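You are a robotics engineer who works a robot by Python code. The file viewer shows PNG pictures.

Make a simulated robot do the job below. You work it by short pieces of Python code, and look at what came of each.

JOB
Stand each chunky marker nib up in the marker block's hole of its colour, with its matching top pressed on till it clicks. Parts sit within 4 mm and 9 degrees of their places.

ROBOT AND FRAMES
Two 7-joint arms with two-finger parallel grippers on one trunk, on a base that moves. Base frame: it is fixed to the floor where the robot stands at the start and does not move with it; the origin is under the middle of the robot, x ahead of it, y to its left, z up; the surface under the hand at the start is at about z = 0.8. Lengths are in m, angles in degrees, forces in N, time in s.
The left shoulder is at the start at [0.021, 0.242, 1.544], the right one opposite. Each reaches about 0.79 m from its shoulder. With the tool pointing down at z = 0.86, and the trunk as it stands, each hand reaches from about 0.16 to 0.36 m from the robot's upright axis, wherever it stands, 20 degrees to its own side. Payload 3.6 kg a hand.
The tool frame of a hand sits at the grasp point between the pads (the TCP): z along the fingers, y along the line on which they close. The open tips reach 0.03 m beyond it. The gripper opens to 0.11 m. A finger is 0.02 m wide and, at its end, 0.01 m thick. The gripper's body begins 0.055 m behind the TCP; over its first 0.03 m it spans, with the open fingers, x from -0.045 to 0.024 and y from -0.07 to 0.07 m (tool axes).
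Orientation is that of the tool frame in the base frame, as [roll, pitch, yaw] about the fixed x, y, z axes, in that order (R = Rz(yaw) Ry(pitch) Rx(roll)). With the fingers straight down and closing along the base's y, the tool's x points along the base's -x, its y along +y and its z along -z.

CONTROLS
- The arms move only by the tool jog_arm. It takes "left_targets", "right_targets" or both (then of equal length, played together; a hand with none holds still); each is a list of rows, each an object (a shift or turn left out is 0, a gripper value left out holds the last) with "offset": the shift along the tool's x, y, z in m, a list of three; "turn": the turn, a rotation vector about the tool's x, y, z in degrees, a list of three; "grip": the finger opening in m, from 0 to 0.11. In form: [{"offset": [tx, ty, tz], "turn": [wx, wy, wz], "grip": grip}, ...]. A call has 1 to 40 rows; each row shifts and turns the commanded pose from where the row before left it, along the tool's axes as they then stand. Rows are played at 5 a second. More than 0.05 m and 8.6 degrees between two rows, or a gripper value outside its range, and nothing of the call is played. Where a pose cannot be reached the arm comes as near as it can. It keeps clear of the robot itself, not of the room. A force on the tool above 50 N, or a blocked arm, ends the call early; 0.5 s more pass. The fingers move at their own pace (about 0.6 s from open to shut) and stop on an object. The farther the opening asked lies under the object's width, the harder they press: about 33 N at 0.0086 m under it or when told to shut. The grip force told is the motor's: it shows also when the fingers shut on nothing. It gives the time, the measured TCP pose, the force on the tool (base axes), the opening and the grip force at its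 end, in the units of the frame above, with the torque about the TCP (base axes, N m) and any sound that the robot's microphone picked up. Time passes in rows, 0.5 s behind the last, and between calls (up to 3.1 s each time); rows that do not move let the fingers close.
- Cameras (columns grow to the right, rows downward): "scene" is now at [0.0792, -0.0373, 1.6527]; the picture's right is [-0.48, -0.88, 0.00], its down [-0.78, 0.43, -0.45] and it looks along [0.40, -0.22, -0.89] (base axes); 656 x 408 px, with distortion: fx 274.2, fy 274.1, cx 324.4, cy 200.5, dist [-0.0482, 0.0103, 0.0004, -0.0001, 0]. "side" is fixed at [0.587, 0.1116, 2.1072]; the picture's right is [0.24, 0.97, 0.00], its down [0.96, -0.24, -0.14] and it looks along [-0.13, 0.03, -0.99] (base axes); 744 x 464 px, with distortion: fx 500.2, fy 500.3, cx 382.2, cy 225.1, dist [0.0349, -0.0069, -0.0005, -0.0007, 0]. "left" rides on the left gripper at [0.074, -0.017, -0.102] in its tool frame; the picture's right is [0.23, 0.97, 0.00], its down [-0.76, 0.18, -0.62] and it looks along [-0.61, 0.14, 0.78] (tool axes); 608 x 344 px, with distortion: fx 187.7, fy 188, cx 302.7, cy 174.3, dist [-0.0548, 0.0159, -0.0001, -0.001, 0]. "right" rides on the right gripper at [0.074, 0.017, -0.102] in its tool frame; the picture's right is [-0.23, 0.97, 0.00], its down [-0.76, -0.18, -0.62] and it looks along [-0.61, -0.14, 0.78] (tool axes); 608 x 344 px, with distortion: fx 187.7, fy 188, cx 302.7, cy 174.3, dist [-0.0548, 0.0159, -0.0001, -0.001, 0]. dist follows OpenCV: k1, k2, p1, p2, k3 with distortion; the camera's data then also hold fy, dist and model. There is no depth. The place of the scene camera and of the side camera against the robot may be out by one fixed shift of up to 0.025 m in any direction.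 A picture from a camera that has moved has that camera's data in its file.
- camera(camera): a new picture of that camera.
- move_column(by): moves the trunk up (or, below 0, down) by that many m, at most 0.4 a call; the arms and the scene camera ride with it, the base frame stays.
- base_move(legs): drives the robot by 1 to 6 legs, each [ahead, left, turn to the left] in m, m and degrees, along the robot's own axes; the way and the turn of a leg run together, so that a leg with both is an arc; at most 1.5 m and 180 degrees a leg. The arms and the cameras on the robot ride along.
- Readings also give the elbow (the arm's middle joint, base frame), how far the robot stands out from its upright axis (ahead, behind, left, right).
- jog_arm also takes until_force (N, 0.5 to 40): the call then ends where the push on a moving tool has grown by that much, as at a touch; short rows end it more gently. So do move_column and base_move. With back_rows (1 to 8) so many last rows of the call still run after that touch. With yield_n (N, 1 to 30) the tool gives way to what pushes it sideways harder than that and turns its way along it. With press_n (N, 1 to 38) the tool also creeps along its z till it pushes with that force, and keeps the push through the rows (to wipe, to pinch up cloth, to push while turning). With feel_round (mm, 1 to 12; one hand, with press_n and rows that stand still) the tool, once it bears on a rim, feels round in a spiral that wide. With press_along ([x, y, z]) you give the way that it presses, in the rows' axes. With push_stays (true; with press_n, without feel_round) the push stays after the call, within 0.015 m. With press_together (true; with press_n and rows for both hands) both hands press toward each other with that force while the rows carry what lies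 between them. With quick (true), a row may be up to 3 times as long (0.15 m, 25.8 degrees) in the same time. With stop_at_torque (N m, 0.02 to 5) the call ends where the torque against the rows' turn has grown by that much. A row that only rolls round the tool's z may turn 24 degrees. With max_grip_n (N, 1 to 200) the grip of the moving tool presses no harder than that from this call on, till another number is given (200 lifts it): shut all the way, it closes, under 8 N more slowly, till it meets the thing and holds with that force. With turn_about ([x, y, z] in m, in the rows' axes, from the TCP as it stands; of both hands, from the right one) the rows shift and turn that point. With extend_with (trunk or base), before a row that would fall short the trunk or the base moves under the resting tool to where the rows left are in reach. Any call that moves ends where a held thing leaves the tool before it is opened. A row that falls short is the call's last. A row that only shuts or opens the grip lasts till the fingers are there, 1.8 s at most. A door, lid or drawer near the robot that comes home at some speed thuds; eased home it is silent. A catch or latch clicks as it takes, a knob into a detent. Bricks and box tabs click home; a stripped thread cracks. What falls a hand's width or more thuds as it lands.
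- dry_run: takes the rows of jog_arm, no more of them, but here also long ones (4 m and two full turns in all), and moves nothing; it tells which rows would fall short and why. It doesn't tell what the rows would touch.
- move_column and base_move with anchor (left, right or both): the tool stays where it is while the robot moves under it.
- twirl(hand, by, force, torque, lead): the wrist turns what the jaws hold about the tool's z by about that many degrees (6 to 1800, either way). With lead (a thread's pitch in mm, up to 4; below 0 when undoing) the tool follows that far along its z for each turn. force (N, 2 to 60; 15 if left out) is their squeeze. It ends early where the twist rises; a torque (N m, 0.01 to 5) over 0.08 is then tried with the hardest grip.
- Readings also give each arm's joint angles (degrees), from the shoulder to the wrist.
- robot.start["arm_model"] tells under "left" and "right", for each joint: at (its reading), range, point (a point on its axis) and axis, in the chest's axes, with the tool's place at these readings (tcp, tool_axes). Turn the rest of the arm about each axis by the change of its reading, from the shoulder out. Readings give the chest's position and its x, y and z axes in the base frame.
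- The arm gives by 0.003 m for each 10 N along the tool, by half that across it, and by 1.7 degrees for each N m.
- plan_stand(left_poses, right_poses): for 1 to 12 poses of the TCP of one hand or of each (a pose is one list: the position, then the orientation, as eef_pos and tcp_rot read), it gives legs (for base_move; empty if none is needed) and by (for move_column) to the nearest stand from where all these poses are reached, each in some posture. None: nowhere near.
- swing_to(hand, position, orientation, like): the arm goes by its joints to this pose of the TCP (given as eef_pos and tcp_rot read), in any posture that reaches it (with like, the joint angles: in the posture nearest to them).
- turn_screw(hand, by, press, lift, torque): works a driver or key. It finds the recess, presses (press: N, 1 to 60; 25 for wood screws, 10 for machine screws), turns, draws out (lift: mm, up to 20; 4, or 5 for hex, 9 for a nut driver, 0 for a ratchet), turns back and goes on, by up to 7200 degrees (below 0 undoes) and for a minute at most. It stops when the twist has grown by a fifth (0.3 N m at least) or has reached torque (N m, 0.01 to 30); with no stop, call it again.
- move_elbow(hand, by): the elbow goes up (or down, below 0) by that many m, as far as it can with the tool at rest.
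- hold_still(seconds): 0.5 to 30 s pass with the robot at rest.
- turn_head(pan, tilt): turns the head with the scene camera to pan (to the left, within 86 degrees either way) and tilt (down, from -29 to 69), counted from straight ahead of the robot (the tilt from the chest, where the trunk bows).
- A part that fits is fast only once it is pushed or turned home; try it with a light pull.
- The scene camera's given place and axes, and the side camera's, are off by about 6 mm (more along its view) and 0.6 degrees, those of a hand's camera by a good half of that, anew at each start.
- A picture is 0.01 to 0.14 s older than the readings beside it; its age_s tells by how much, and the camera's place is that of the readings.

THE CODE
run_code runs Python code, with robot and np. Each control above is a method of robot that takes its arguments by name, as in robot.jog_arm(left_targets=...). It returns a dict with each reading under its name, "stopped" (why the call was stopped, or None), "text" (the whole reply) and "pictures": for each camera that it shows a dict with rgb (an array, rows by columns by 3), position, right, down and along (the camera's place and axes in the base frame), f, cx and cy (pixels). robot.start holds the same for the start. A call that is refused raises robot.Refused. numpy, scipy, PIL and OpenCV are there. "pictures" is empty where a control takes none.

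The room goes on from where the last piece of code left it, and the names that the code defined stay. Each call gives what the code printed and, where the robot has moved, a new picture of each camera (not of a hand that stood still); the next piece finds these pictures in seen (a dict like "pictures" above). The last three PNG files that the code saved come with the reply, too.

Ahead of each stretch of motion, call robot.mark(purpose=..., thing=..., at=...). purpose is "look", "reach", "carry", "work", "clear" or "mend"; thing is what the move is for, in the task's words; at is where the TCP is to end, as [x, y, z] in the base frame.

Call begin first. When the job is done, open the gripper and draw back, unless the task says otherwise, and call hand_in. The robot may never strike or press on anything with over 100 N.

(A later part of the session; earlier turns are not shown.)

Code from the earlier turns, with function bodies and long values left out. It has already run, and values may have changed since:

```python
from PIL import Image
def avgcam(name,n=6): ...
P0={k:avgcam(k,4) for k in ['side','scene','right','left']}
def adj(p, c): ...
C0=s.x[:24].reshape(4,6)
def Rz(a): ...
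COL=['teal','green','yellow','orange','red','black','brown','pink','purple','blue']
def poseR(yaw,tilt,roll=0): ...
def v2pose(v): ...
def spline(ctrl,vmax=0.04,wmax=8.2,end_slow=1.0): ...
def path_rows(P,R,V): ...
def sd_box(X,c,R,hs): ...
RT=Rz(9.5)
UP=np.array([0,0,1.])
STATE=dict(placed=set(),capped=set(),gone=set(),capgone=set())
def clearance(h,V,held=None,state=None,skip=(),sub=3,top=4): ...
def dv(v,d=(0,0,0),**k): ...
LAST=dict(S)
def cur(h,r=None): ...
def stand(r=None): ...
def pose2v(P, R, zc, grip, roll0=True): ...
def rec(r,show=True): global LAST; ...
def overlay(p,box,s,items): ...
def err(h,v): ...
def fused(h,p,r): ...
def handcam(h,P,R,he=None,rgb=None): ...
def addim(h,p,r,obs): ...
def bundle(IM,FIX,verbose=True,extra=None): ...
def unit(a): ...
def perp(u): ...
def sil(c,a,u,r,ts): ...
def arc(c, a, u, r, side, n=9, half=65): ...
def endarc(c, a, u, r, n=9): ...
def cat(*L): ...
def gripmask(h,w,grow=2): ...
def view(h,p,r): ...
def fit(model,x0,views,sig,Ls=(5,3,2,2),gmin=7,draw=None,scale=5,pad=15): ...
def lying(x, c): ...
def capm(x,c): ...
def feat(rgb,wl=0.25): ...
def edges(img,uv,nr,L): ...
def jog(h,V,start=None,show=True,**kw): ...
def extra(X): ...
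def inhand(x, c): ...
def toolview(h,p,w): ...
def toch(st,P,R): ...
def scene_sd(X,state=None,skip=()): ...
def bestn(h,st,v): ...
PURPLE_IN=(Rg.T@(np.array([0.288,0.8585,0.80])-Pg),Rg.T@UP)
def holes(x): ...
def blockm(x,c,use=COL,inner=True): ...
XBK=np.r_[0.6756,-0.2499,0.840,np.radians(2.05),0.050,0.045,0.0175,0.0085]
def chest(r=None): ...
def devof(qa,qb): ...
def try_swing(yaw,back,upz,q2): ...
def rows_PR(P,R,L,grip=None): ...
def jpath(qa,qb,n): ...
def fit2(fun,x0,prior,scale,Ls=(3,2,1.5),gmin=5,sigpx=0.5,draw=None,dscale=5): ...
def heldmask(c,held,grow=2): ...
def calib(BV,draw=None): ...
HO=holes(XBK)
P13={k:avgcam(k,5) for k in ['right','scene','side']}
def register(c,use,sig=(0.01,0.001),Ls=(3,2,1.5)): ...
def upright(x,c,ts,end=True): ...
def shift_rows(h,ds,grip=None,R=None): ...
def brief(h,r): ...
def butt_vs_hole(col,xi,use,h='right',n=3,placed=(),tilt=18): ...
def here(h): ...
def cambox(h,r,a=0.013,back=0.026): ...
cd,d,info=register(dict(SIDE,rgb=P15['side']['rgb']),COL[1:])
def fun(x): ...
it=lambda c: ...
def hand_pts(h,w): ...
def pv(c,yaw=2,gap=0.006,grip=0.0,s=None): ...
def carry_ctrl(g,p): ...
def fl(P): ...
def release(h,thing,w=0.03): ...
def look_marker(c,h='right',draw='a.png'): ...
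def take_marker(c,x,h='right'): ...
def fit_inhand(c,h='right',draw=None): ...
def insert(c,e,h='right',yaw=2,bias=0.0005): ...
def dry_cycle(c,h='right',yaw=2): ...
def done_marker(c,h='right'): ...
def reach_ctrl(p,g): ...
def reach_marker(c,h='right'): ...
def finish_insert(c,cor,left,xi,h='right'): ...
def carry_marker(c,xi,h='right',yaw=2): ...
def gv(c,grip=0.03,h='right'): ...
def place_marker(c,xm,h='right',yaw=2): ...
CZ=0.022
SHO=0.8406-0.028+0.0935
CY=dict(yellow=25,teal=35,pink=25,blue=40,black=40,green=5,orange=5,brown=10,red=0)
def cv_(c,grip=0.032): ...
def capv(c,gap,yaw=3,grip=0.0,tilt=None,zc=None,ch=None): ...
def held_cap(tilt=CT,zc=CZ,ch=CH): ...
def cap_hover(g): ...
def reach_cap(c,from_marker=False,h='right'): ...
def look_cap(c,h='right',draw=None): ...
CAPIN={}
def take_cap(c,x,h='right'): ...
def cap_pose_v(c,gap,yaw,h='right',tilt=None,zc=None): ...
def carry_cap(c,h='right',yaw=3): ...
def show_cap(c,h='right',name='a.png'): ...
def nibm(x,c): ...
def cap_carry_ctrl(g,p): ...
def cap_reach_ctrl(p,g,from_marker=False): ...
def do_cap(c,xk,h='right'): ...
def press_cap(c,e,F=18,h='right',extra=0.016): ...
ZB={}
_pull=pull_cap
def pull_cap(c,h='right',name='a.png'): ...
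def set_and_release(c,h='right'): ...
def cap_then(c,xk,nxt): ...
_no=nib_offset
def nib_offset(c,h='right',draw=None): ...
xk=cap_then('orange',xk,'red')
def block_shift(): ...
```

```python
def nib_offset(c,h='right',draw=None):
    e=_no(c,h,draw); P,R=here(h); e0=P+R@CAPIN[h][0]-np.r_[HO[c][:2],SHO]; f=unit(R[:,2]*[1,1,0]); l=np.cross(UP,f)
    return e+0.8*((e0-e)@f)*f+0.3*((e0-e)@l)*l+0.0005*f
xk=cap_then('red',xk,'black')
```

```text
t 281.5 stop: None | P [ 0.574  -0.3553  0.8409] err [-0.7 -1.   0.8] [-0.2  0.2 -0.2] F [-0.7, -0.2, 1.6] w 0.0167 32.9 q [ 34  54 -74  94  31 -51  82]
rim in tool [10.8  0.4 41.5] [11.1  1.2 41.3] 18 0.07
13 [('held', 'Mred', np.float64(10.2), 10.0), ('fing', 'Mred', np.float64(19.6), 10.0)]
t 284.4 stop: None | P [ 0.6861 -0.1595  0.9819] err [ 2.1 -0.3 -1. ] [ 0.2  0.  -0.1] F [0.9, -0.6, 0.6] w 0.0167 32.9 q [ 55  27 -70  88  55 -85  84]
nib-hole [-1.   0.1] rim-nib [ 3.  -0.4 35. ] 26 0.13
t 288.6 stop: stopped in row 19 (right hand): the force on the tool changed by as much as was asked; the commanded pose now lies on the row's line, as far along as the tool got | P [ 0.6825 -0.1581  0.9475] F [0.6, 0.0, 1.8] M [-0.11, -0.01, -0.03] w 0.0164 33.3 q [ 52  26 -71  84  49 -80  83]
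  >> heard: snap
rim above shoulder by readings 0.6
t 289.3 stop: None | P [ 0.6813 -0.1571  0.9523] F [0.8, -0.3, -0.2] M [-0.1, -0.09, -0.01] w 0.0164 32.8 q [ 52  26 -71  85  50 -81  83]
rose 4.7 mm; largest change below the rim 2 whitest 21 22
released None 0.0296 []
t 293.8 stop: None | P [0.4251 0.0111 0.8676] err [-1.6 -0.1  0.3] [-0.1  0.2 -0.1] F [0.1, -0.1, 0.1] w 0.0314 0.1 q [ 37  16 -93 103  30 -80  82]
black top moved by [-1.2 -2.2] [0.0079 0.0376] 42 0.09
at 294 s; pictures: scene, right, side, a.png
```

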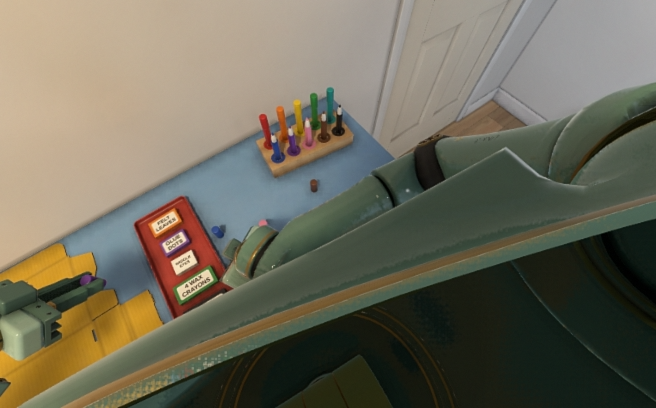

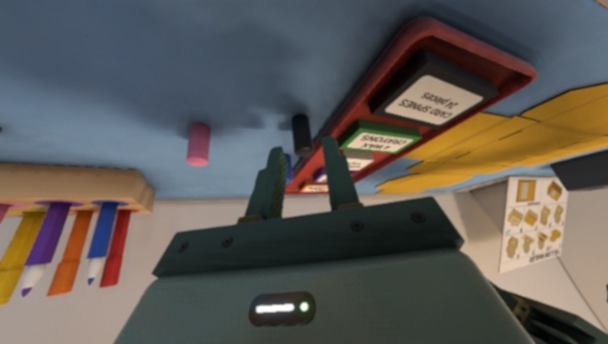

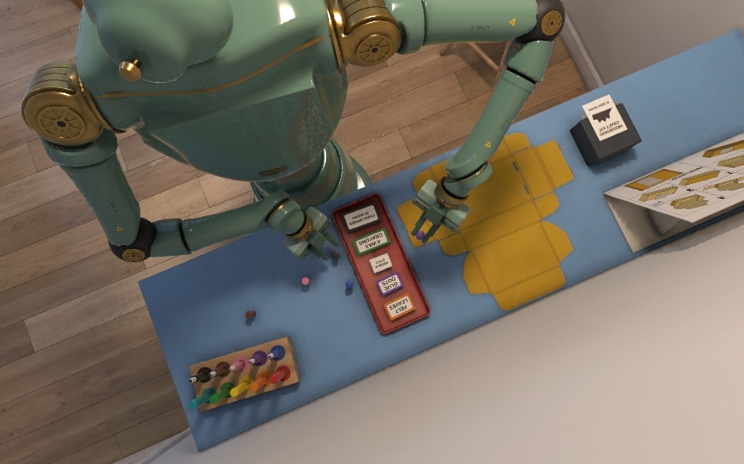

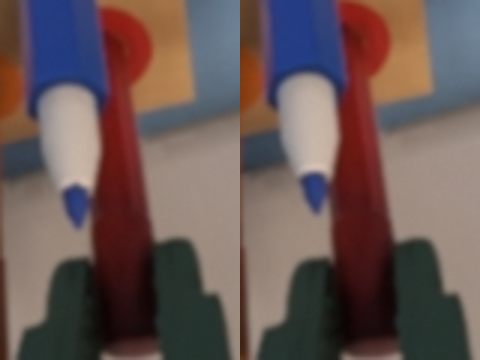

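```python
v=view('right',avgcam('right',4),LAST); sv=dict(cd,rgb=avgcam('side',4)['rgb'])
def rim(z,off): return np.array([np.r_[(np.array([0.449,0.028,0])+off*RT[:,1]+t*RT[:,0])[:2],z] for t in (-0.08,0,0.1,0.2)])
its=[(rim(0.8,0.03),(255,255,0),'line'),(rim(0.82,0.03),(0,255,0),'line'),(rim(0.82,0.04),(0,255,255),'line')]
a=overlay(v,(270,10,450,200),4,its); b=overlay(sv,(320,225,400,320),8,its[1:]); Image.fromarray(np.hstack([a,b])).save('a.png')
```

```text
at 294 s; pictures: a.png
```

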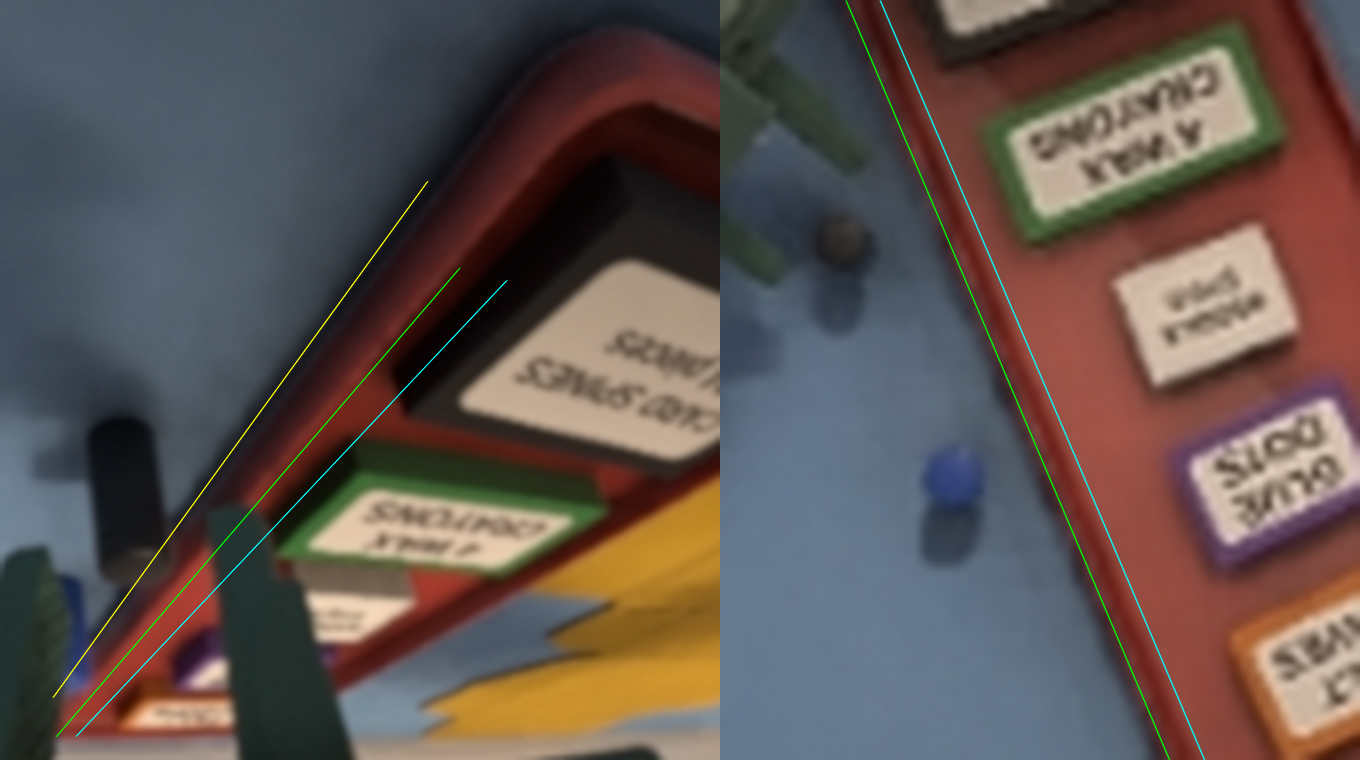

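```python
xk=cap_then('black',xk,'brown')
```

```text
t 296.4 stop: None | P [0.4395 0.0197 0.8398] err [ 1.1 -0.2 -0.4] [ 0.2 -0.  -0.1] F [0.4, 0.0, 0.1] w 0.0169 33.3 q [ 38  14 -94  94  26 -72  80]
rim in tool [ 9.6  0.4 41. ] [11.9  0.7 39.5] 17 0.11
18 [('held', 'Mblack', np.float64(9.2), 15.0), ('fing', 'Mblack', np.float64(18.6), 15.0)]
t 300.1 stop: None | P [ 0.6439 -0.3405  0.9848] err [2.  0.6 2.9] [-0.4 -0.1  0. ] F [0.3, 0.0, 0.0] w 0.0169 33.3 q [ 50  57 -68 103  58 -68  70]
nib-hole [-0.1 -0.2] rim-nib [ 2.1  0.6 38.9] 26 0.15
t 304.3 stop: stopped in row 18 (right hand): the force on the tool changed by as much as was asked; the commanded pose now lies on the row's line, as far along as the tool got | P [ 0.6412 -0.3406  0.9459] F [0.0, -0.2, 2.5] M [-0.03, -0.03, 0.02] w 0.0169 33.1 q [ 46  55 -69  98  52 -63  70]
  >> heard: snap
rim above shoulder by readings 0.1
t 305.4 stop: None | P [ 0.6408 -0.3393  0.9513] F [-1.2, -1.0, -0.6] M [-0.08, 0.0, 0.04] w 0.0169 32.9 q [ 46  55 -68  99  53 -64  70]
rose 5.4 mm; largest change below the rim 3 whitest 29 29
released None 0.0305 []
t 309.0 stop: None | P [ 0.5117 -0.2159  0.8697] err [-0.2 -0.7  2.4] [ 0.1  0.1 -0.1] F [0.1, 0.9, 0.2] w 0.0318 0.1 q [ 31  45 -76 110  28 -73  91]
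brown top moved by [0.3 0.1] [0.0081 0.0364] 42 0.06
at 309 s; pictures: scene, right, side, a.png
```

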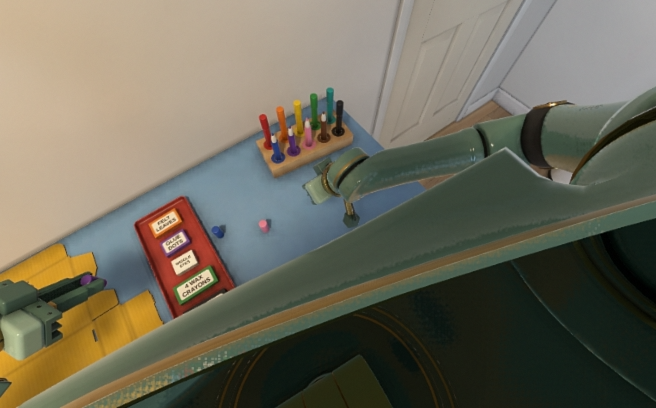

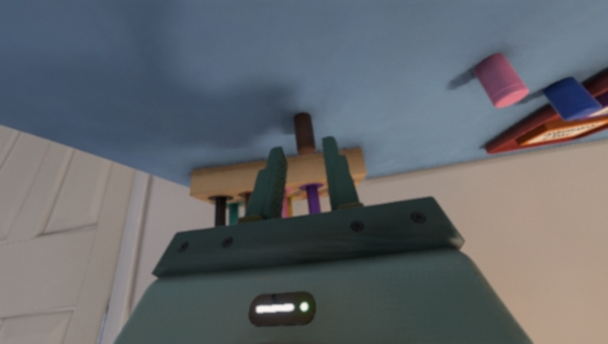

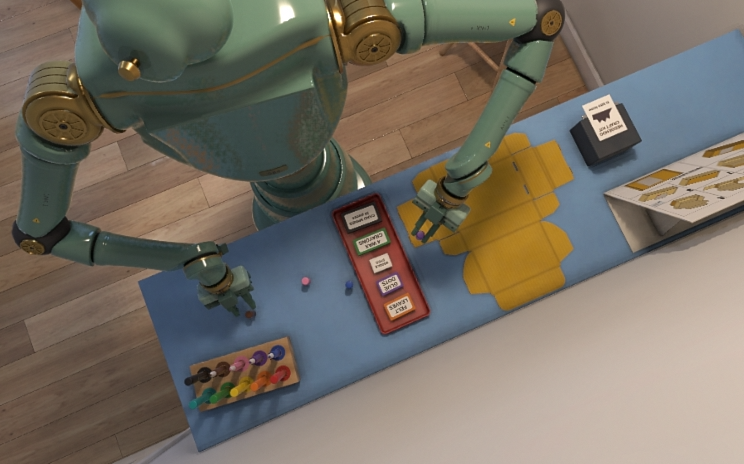

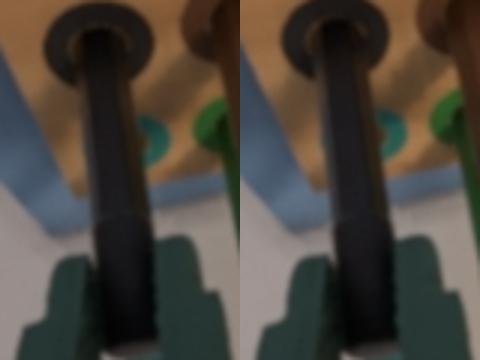

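```python
xk=cap_then('brown',xk,'pink')
```

```text
t 311.2 stop: None | P [ 0.529  -0.2115  0.8389] err [ 0.   0.7 -1.2] [-0.2 -0.2  0.2] F [0.1, -0.4, 0.0] w 0.017 33.4 q [ 31  41 -77 101  25 -66  88]
rim in tool [12.2  0.5 38.3] [11.  -0.6 39.1] 17 0.1
12 [('held', 'Mbrown', np.float64(8.3), 9.0), ('fing', 'Mbrown', np.float64(17.7), 9.0)]
t 314.0 stop: None | P [ 0.6393 -0.2972  0.9798] err [-2.3 -1.1 -1.3] [ 0.3  0.1 -0.1] F [0.6, 0.2, 0.9] w 0.017 32.8 q [ 47  51 -66 104  56 -75  76]
nib-hole [ 0.7 -0.3] rim-nib [-3.  -0.7 34.7] 26 0.09
t 318.1 stop: stopped in row 18 (right hand): the force on the tool changed by as much as was asked; the commanded pose now lies on the row's line, as far along as the tool got | P [ 0.643  -0.296   0.9465] F [-0.3, 0.1, 3.2] M [-0.01, -0.03, 0.01] w 0.017 33.0 q [ 46  49 -68  98  52 -69  74]
  >> heard: snap
rim above shoulder by readings 1.4
t 318.8 stop: None | P [ 0.6436 -0.2958  0.9527] F [0.0, -0.9, -0.1] M [0.0, 0.0, 0.03] w 0.017 33.2 q [ 46  49 -68  99  52 -70  75]
rose 6.2 mm; largest change below the rim 2 whitest 32 31
released None 0.0298 []
t 322.9 stop: None | P [ 0.4672 -0.0703  0.8666] err [-1.7 -0.  -0.7] [-0.2  0.1 -0. ] F [0.2, 0.3, -1.5] w 0.0319 0.1 q [ 33  26 -85 107  28 -81  88]
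pink top moved by [-2.4 -0.2] [0.0084 0.0366] 42 0.08
at 323 s; pictures: scene, right, side, a.png
```

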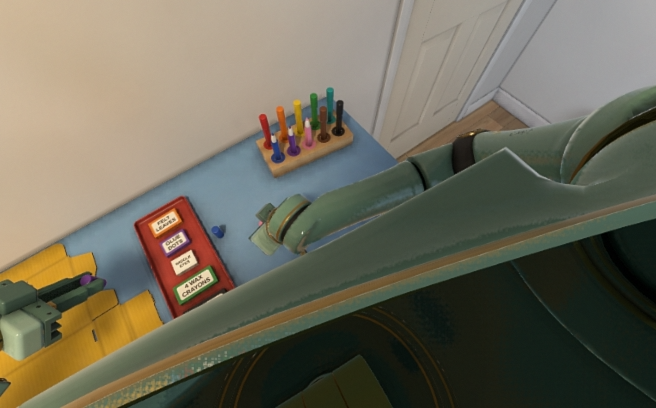

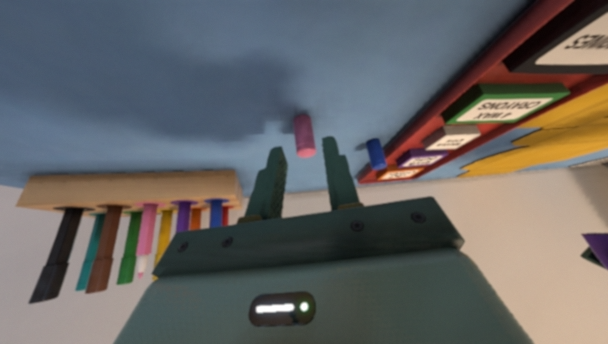

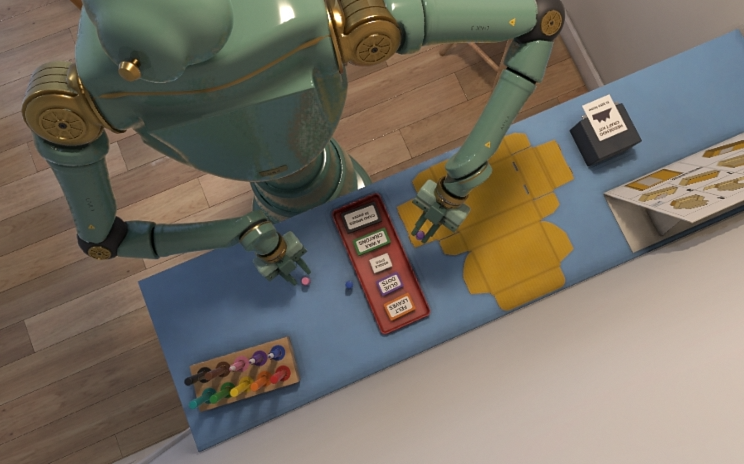

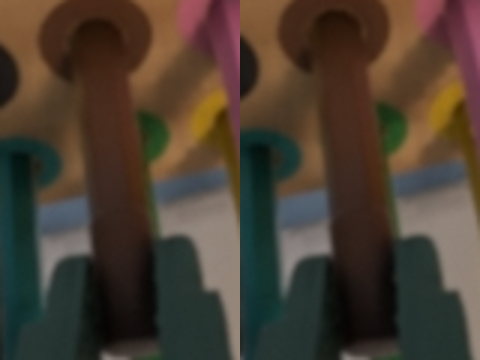

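```python
cap_then('pink',xk,None)
CAPIN['left']=PURPLE_IN
for yaw in [-35,-45,-55]:
    pL=cap_pose_v('purple',0,yaw,'left',42,0.024); o=[]
    for capped in (False,True):
        st3=dict(STATE,capped=STATE['capped']|({'blue'} if capped else set())); o.append(clearance('left',[dv(pL,grip=0.028)],state=st3,skip=('Mpurple',),top=1))
    v0=pose2v(*here('left'),0.024,0.0); V=np.vstack([spline([v0,dv(pL,(-0.06,0.08,0.06)),dv(pL,(0,0,0.055)),dv(pL,(0,0,0.036))]),dv(pL,(0,0,0.01)),dv(pL,(0,0,-0.012))])
    print(yaw,bestn('left',stand(),pL),o,robot.dry_run(left_targets=path_rows(*here('left'),V))['text'][:260])
```

```text
t 325.4 stop: None | P [ 0.4831 -0.0638  0.84  ] err [ 1.3 -0.5 -0.2] [ 0.2 -0.3 -0.1] F [0.2, -0.3, 0.9] w 0.0167 33.5 q [ 34  24 -85  98  25 -74  86]
rim in tool [11.1  0.3 40.3] [12.4  1.  39.5] 16 0.1
14 [('held', 'Mpink', np.float64(9.4), 11.0), ('fing', 'Mpink', np.float64(18.8), 11.0)]
t 328.3 stop: None | P [ 0.6408 -0.2513  0.9827] err [ 1.6 -0.2  0.5] [-0.1  0.2  0.2] F [-0.5, 0.0, 0.2] w 0.0167 32.4 q [ 47  44 -64 104  55 -83  80]
nib-hole [-0.3  0.3] rim-nib [ 1.7 -0.5 36.5] 26 0.1
t 332.6 stop: stopped in row 19 (right hand): the force on the tool changed by as much as was asked; the commanded pose now lies on the row's line, as far along as the tool got | P [ 0.6383 -0.2502  0.9474] F [-0.6, 0.3, 2.8] M [-0.01, -0.04, -0.02] w 0.0167 33.5 q [ 43  42 -65 100  49 -77  79]
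  >> heard: snap
rim above shoulder by readings 1.3
t 333.3 stop: None | P [ 0.638  -0.2502  0.9535] F [0.2, -0.4, 0.4] M [-0.08, -0.07, 0.01] w 0.0167 33.0 q [ 44  42 -64 101  51 -79  79]
rose 6.1 mm; largest change below the rim 8 whitest 71 76
released None 0.0307 []
-35 13 [[('fing', 'Mblue', np.float64(0.6), 0.0)], [('fing', 'Mblue', np.float64(-3.7), 0.0)]] every row is in reach
-45 16 [[('fing', 'Mblue', np.float64(2.0), 0.0)], [('fing', 'Mblue', np.float64(-1.4), 0.0)]] every row is in reach
-55 17 [[('fing', 'Mblue', np.float64(5.4), 0.0)], [('fing', 'Mblue', np.float64(0.0), 0.0)]] every row is in reach
at 335 s; pictures: scene, right, side, a.png
```

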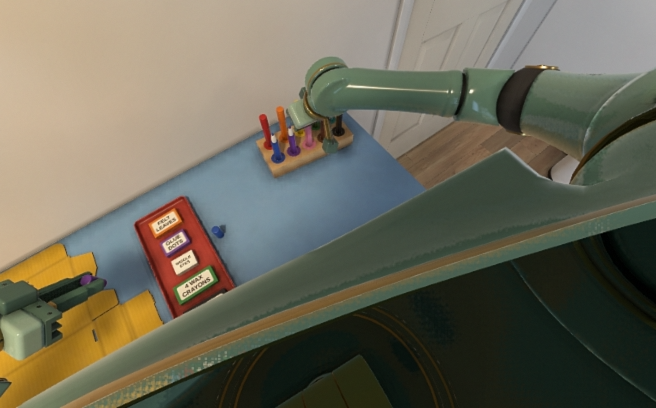

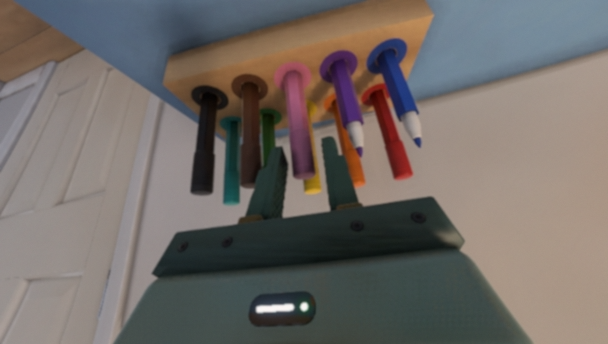

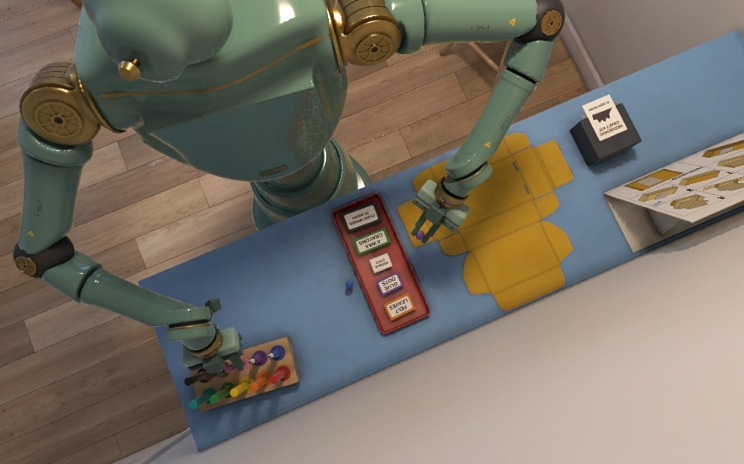

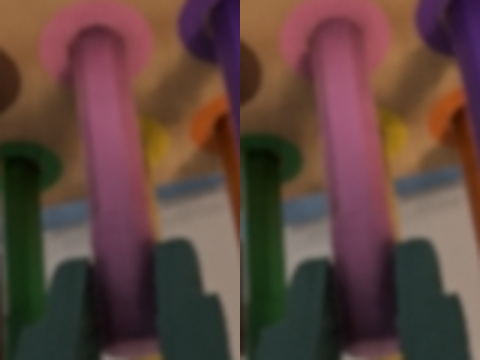

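```python
v0=pose2v(*here('right'),CZ,0.03); z=poseR(*v0[3:6])[:,2]; e=np.r_[0.48,-0.36,0.985,0,25,0,CZ,0.09]
V=spline([v0,dv(v0,-0.01*z),dv(v0,-0.026*z),dv(v0,-0.05*z),np.r_[0.57,-0.28,0.985,2,30,0,CZ,0.04],e]); print(clearance('right',V,top=2))
robot.mark(purpose='clear',thing='pink top',at=fl(v2pose(e)[0])); r=jog('right',V)
YL=-60; pL=cap_pose_v('purple',0.036,YL,'left',42,0.024); print(bestn('left',stand(),dv(pL,(0,0,-0.036))),clearance('left',[dv(pL,(0,0,-0.036),grip=0.028)],skip=('Mpurple',),top=2))
v0=pose2v(*here('left'),0.024,0.0); V=np.vstack([spline([v0,dv(pL,(-0.07,0.11,0.03)),dv(pL,(-0.008,0.012,0.02)),pL],end_slow=1.5),pL])
cl=clearance('left',[dv(v,grip=.018) for v in V],held_cap(42,0.024),top=2); print(len(V),cl)
d=robot.dry_run(left_targets=path_rows(*here('left'),np.vstack([V,dv(pL,(0,0,-0.025)),dv(pL,(0,0,-0.05))])))['text']; print(d)
if d.startswith('every') and cl[0][2]>4:
    robot.mark(purpose='carry',thing='purple top',at=fl(v2pose(dv(pL,(0,0,-0.036)))[0])); r=jog('left',V); v=show_cap('purple','left'); e=_no('purple','left',draw='b.png')
```

```text
[('fing', 'Mpink', np.float64(2.6), 0.0), ('fing', 'Mpurple', np.float64(7.6), 0.0)]
t 336.9 stop: None | P [ 0.4703 -0.3624  1.0032] err [-0.4 -2.4 -1.7] [-0.1 -0.2  0. ] F [0.4, 0.7, 0.3] w 0.0899 0.1 q [ 29  80 -60 136  55 -75  90]
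17 [('fing', 'Mblue', np.float64(6.9), 0.0), ('fing', 'Morange', np.float64(13.4), 0.0)]
17 [('held', 'Mpurple', np.float64(9.0), 15.0), ('fing', 'Mpurple', np.float64(19.3), 15.0)]
every row is in reach
t 340.5 stop: None | P [ 0.642  -0.1894  0.9814] err [1.2 2.1 0.5] [-0.3 -0.1  0.1] F [0.0, 0.1, -0.9] w 0.0178 22.7 q [ 52  -7 -64  59  61 -57   7]
rim-nib by readings [ 1.4  1.9 36.6]
nib-hole [-0.6 -0.7] rim-nib [ 2.   2.7 36.6] 26 0.1
at 341 s; pictures: scene, right, left, side, a.png, b.png
```

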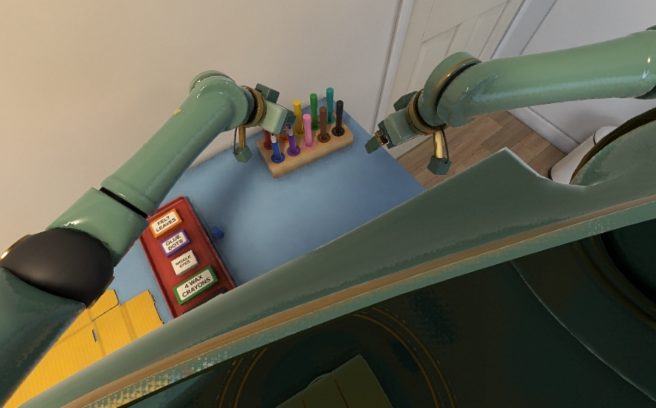

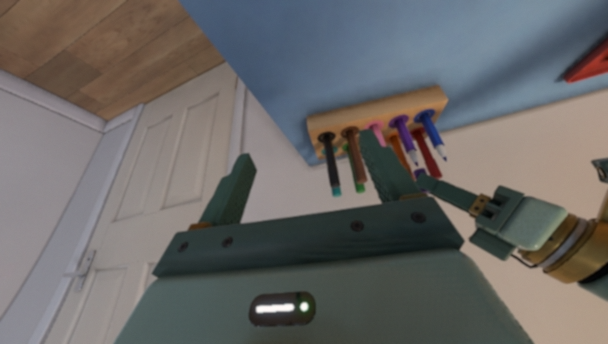

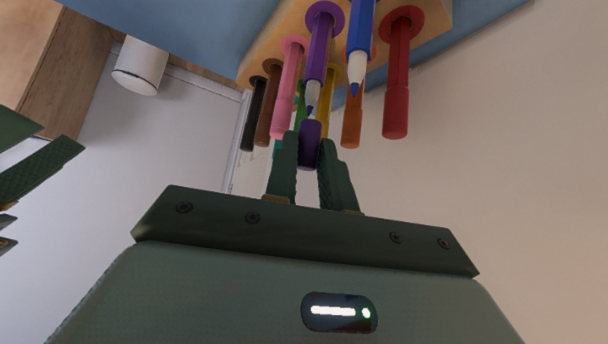

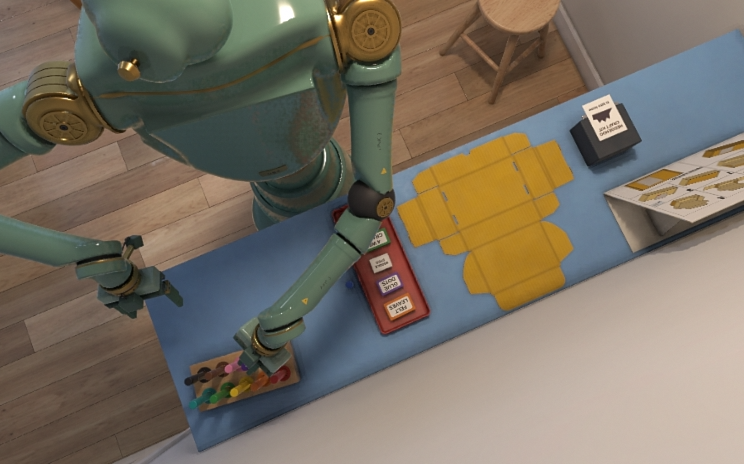

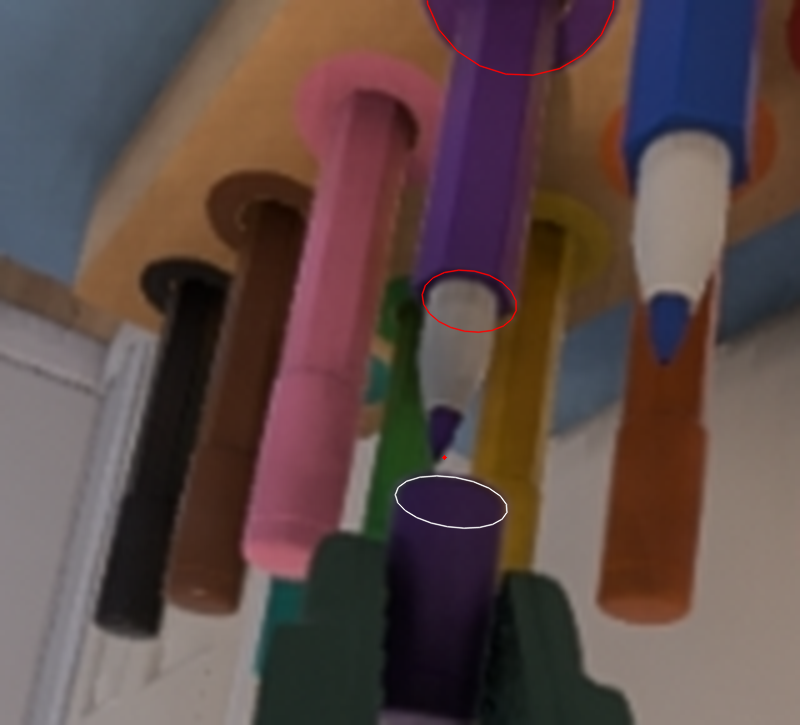

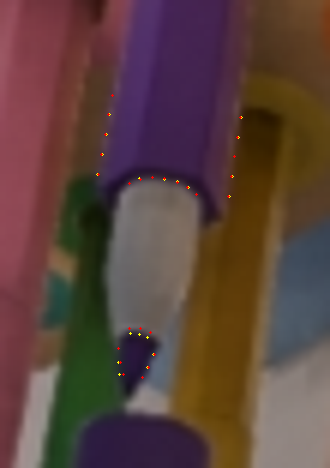

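```python
def press_cap(c,e,F=18,h='right',extra=0.016):
    cor=-e[:2]; assert np.linalg.norm(cor)<0.006; gap=e[2]
    a=(gap-0.028)/2; ds=[(*(cor*0.6),-a),(*(cor*0.4),-a)]+[(0,0,-0.0045)]*4+[(0,0,-0.003)]+[(0,0,-0.0015)]*int(np.ceil((0.007+extra)/0.0015))
    robot.mark(purpose='work',thing=c+' top',at=fl(cur(h)[0]-[0,0,gap]))
    r=brief(h,robot.jog_arm(**{h+'_targets':shift_rows(h,ds,0.0)},until_force=F,max_grip_n=200)); P,R=here(h); print('rim above shoulder by readings %.1f'%(((P+R@CAPIN[h][0])[2]-SHO)*1000)); return r
e=nib_offset('purple','left'); r=press_cap('purple',e,h='left')
if 'snap' in r['text']: ch,wh=pull_cap('purple','left')
else: show_cap('purple','left')
```

```text
nib-hole [-0.7 -0.7] rim-nib [ 2.   2.6 36.6] 26 0.09
t 344.7 stop: stopped in row 18 (left hand): the force on the tool changed by as much as was asked; the commanded pose now lies on the row's line, as far along as the tool got | P [ 0.6398 -0.1937  0.9462] F [-0.5, 1.2, 2.5] M [0.08, 0.01, 0.02] w 0.0178 23.0 q [ 50  -9 -65  52  60 -50   1]
  >> heard: snap
rim above shoulder by readings 1.3
t 345.4 stop: None | P [ 0.6397 -0.1934  0.9515] F [1.1, -0.5, 0.1] M [0.0, -0.08, -0.02] w 0.0178 23.2 q [ 50  -9 -65  54  60 -52   3]
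rose 5.3 mm; largest change below the rim 3 whitest 31 32
at 345 s; pictures: scene, left, side, a.png
```

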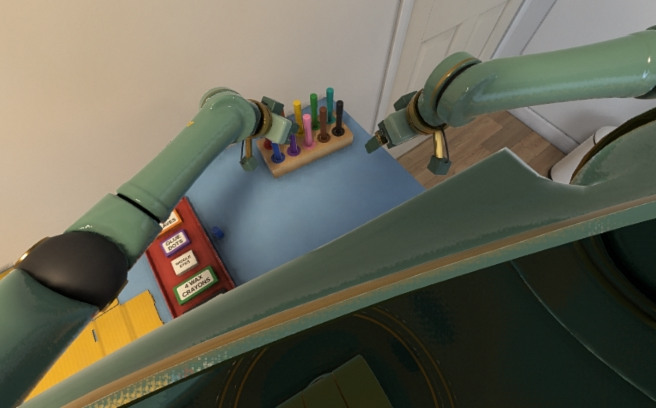

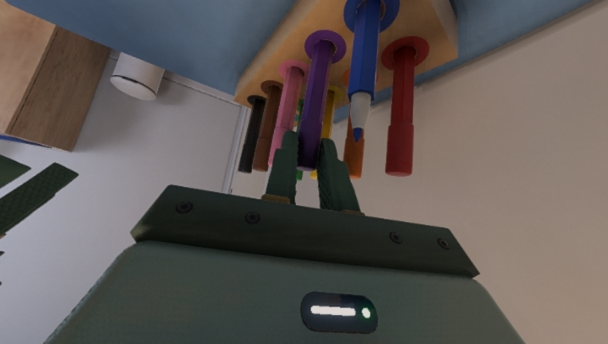

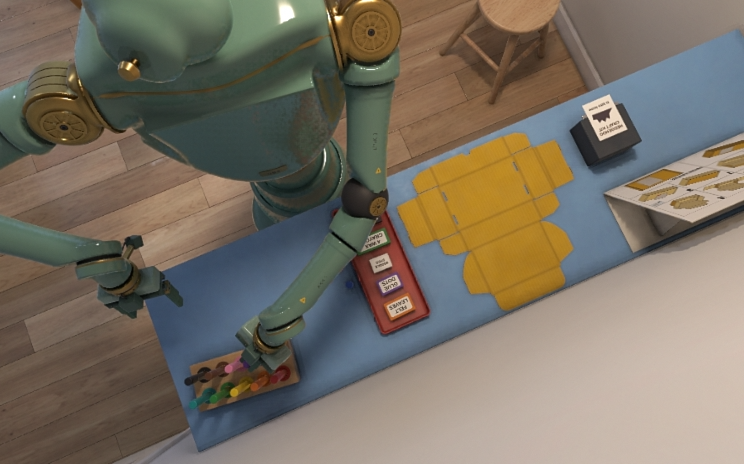

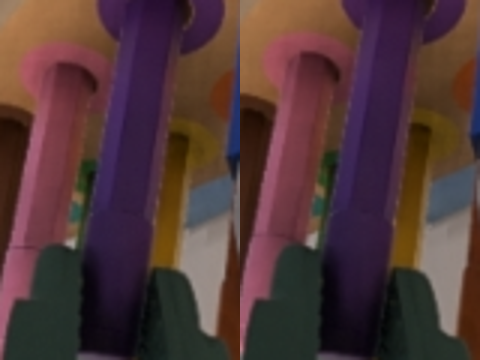

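```python
_sd2=scene_sd
def scene_sd(X,state=None,skip=()):
    o=_sd2(X,state,skip); c=np.array([0.449,0.028,0.8])+0.097*RT[:,1]+0.06*RT[:,0]
    o['tray']=np.minimum(sd_box(X,c,RT,np.array([.175,.067,.015])),sd_box(X,c,RT,np.array([.165,.055,.03]))); return o
CT=36; CY['blue']=-30; YB=-55
g=cv_('blue'); pB=capv('blue',0,YB,0.028)
print(bestn('left',stand(),g),bestn('left',stand(),pB),clearance('left',[g,cap_hover(g)],skip=('Cblue',),top=2),clearance('left',[pB],skip=('Mblue',),top=2))
dz=float(np.clip(here('left')[0][2]-ZB['left'],0.004,0.008)); robot.mark(purpose='clear',thing='purple top',at=fl(cur('left')[0]-[0,0,dz]))
r=brief('left',robot.jog_arm(left_targets=shift_rows('left',[(0,0,-dz*0.6),(0,0,-dz*0.4),(0,0,0)],0.0)+[{'grip':0.027}])); STATE['capped'].add('purple')
v0=pose2v(*here('left'),CZ,0.027); z=poseR(*v0[3:6])[:,2]; hv=cap_hover(g)
V=spline([v0,dv(v0,-0.01*z),dv(v0,-0.026*z+[0,0,0.003]),dv(v0,-0.05*z+[0,0,0.008]),np.r_[0.57,-0.10,0.975,-50,40,0,CZ,0.03],dv(hv,-0.06*poseR(*g[3:6])[:,2]),hv],end_slow=1.2)
c0=clearance('left',[v0],top=1); cl=clearance('left',V,top=3); print(c0,cl)
if cl[0][2]>min(3,c0[0][2]-0.7):
    robot.mark(purpose='reach',thing='blue top',at=fl(v2pose(g)[0])); r=jog('left',V); xk,info=look_cap('blue','left',draw='a.png')
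```

```text
46 22 [('fing', 'tray', np.float64(1.6), 0.0), ('fing', 'table', np.float64(9.2), 0.0)] [('fing', 'Mred', np.float64(13.2), 0.0), ('fing', 'Mpurple', np.float64(15.3), 0.0)]
t 346.6 stop: None | P [ 0.639  -0.1953  0.946 ] F [0.6, -0.4, -0.5] M [-0.01, 0.01, -0.01] w 0.0266 0.0 q [ 50 -10 -65  52  60 -51   1]
[('fing', 'Mpurple', np.float64(0.5), 0.0)] [('fing', 'Mpurple', np.float64(0.5), 0.0), ('fing', 'tray', np.float64(6.8), 12.0), ('fing', 'Mblue', np.float64(10.5), 0.0)]
t 350.0 stop: None | P [0.5012 0.0612 0.865 ] err [-0.6  0.7 -0.2] [-0.2  0.2 -0. ] F [0.3, 0.5, 0.0] w 0.0317 0.1 q [ 18  32 -60 105  28 -62  49]
blue top moved by [-1.2 -0.2] [0.0084 0.0362] 42 0.05
at 350 s; pictures: scene, left, side, a.png
```

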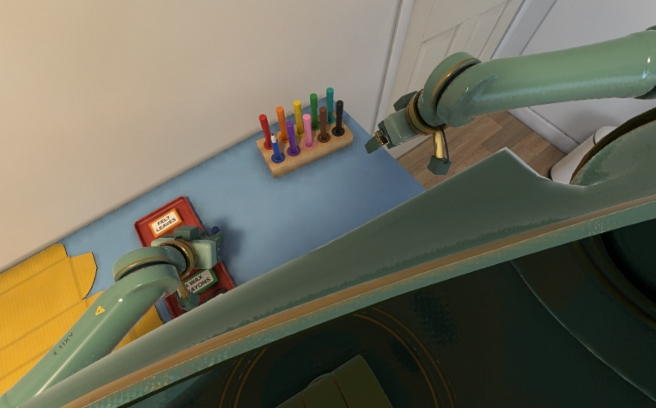

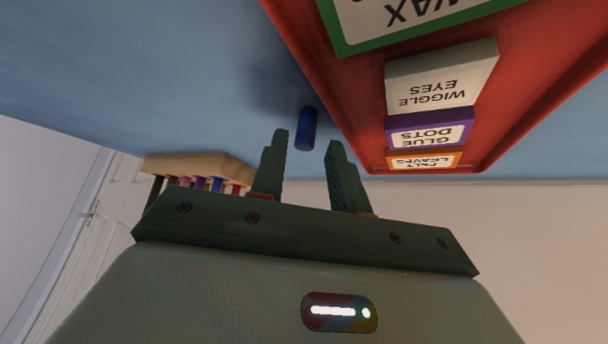

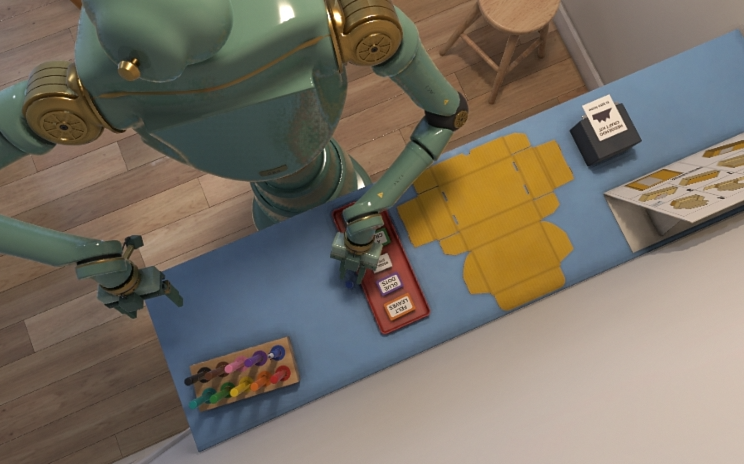

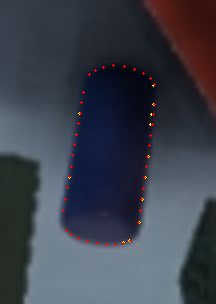

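```python
def scene_sd(X,state=None,skip=()):
    o=_sd2(X,state,skip); c=np.array([0.449,0.028,0.8])+0.097*RT[:,1]+0.06*RT[:,0]
    o['tray']=np.minimum(sd_box(X,c,RT,np.array([.175,.067,.015])),sd_box(X,c,RT,np.array([.165,.045,.03]))); return o
CH=0.024; _cv=cv_
def cv_(c,grip=0.027): return _cv(c,0.027)
print(clearance('left',[cv_('blue')],skip=('Cblue',),top=2))
take_cap('blue',xk,'left'); b,n=CAPIN['left']; b[1]=-0.0002
v0=pose2v(*here('left'),CZ,0.0); p=cap_pose_v('blue',0.036,YB,'left')
V=np.vstack([spline([v0,dv(v0,(0,0,0.05)),np.r_[0.58,-0.04,0.97,-45,v0[4:]],dv(p,(-0.02,0.03,0.022)),dv(p,(0,0,0.014)),p],end_slow=1.5),p])
cl=clearance('left',[dv(v,grip=.018) for v in V[1:]],held_cap(CT,CZ,CH),skip=('table',),top=2); print(cl); assert cl[0][2]>4
robot.mark(purpose='carry',thing='blue top',at=fl(v2pose(dv(p,(0,0,-0.036)))[0])); r=jog('left',V)
e=nib_offset('blue','left')
if np.linalg.norm(e[:2])<0.005 and 0.031<e[2]<0.041:
    r=press_cap('blue',e,h='left')
    if 'snap' in r['text']: ch,wh=pull_cap('blue','left')
```

```text
[('fing', 'tray', np.float64(4.7), 0.0), ('fing', 'table', np.float64(11.7), 0.0)]
t 352.2 stop: None | P [0.5173 0.0525 0.8402] err [ 0.4  1.6 -1.6] [ 0.1 -0.1 -0. ] F [-0.5, 0.2, 1.6] w 0.0175 33.1 q [ 20  28 -60  97  26 -58  47]
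rim in tool [14.1 -0.7 39.5] [12.8 -1.7 40.4] 19 0.07
[('held', 'Mblue', np.float64(7.9), 10.0), ('fing', 'Mblue', np.float64(19.5), 10.0)]
t 355.5 stop: None | P [ 0.6396 -0.149   0.9864] err [0.  0.9 4.1] [-0.  -0.2  0.2] F [0.1, 0.3, -0.4] w 0.0175 33.7 q [ 51  -2 -63  68  60 -69  19]
nib-hole [-1.  -0.4] rim-nib [ 1.2  1.3 40.1] 26 0.18
t 359.5 stop: stopped in row 17 (left hand): the force on the tool changed by as much as was asked; the commanded pose now lies on the row's line, as far along as the tool got | P [ 0.6372 -0.1511  0.9474] F [0.2, 0.7, 3.5] M [0.1, 0.08, 0.03] w 0.0175 33.2 q [ 49  -4 -64  61  57 -62  14]
  >> heard: snap
rim above shoulder by readings 1.1
t 360.2 stop: None | P [ 0.638  -0.1508  0.9541] F [-0.8, 1.6, 0.6] M [0.04, 0.02, -0.02] w 0.0175 33.4 q [ 49  -4 -63  63  57 -64  15]
rose 6.7 mm; largest change below the rim 4 whitest 30 31
at 360 s; pictures: scene, left, side, a.png
```

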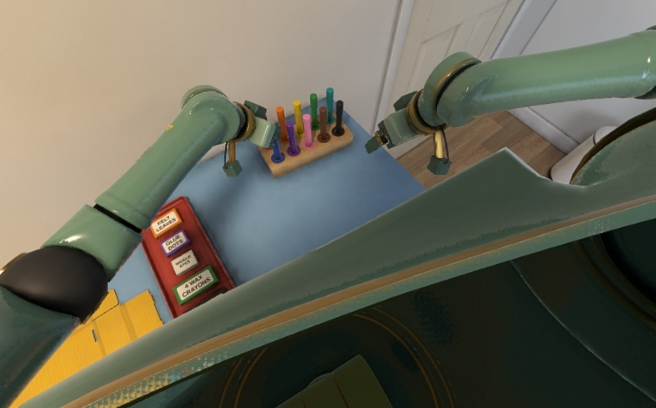

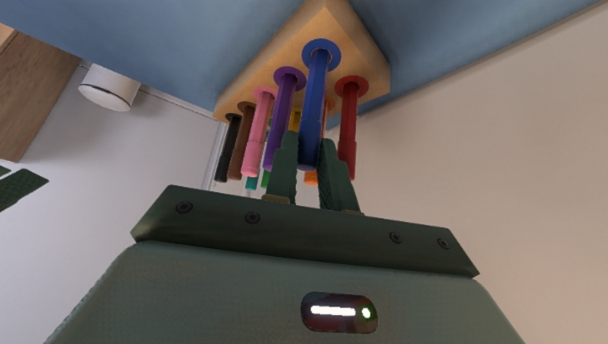

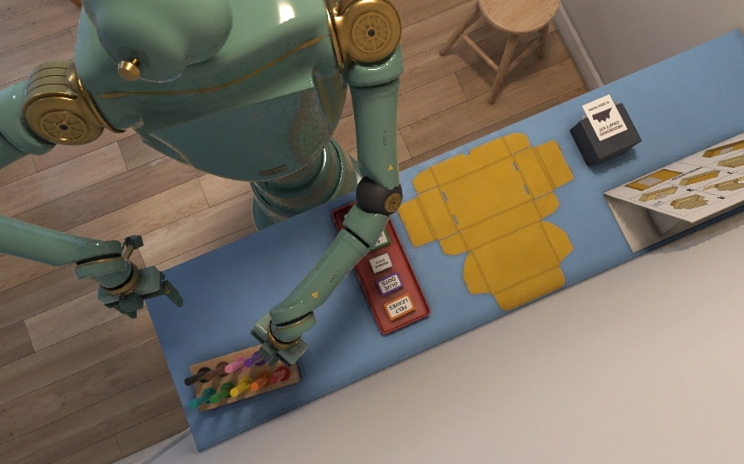

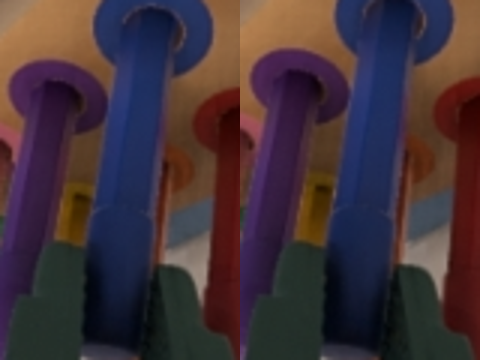

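```python
set_and_release('blue','left')
v0=pose2v(*here('left'),CZ,0.03); z=poseR(*v0[3:6])[:,2]; e=np.r_[0.52,0.02,0.995,-45,36,0,CZ,0.09]
V=spline([v0,dv(v0,-0.01*z),dv(v0,-0.026*z),dv(v0,-0.05*z),np.r_[0.59,-0.08,0.99,-52,36,0,CZ,0.045],e]); cl=clearance('left',V,top=2); print(cl)
robot.mark(purpose='clear',thing='blue top',at=fl(v2pose(e)[0])); r=jog('left',V)
PF={k:avgcam(k,5) for k in ['scene','side','left','right']}
cs,d,info=register(adj(PF['scene'],C0[1]),COL)
its=[(arc(cs['position'],np.r_[HO[c][:2],SHO+0.0365],UP,0.009,0,16)[0],(255,255,255),'loop') for c in COL]
Image.fromarray(overlay(cs,(245,75,365,185),8,its)).save('a.png')
vl=view('left',PF['left'],LAST); Image.fromarray(overlay(vl,(200,40,400,200),5,[(arc(vl['position'],np.r_[HO[c][:2],SHO+0.0365],UP,0.009,0,16)[0],(255,255,255),'loop') for c in COL])).save('b.png')
p=block_shift()
dd=np.abs(feat(PF['side']['rgb'],0)-feat(P0['side']['rgb'],0)).max(2); Image.fromarray(np.clip(dd*5,0,255).astype(np.uint8)).save('c.png')
```

```text
released None 0.0301 []
[('fing', 'Mblue', np.float64(4.1), 0.0), ('fing', 'Mred', np.float64(17.0), 0.0)]
t 364.2 stop: None | P [0.511  0.0288 1.013 ] err [ 0.1 -0.3  0.2] [ 0.   0.2 -0.3] F [0.5, -0.3, -0.7] w 0.0902 0.1 q [ 34  34 -57 123  59 -86  46]
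block shift mm [1.6 0.2] deg -0.53
at 364 s; pictures: scene, left, side, a.png, b.png, c.png
```

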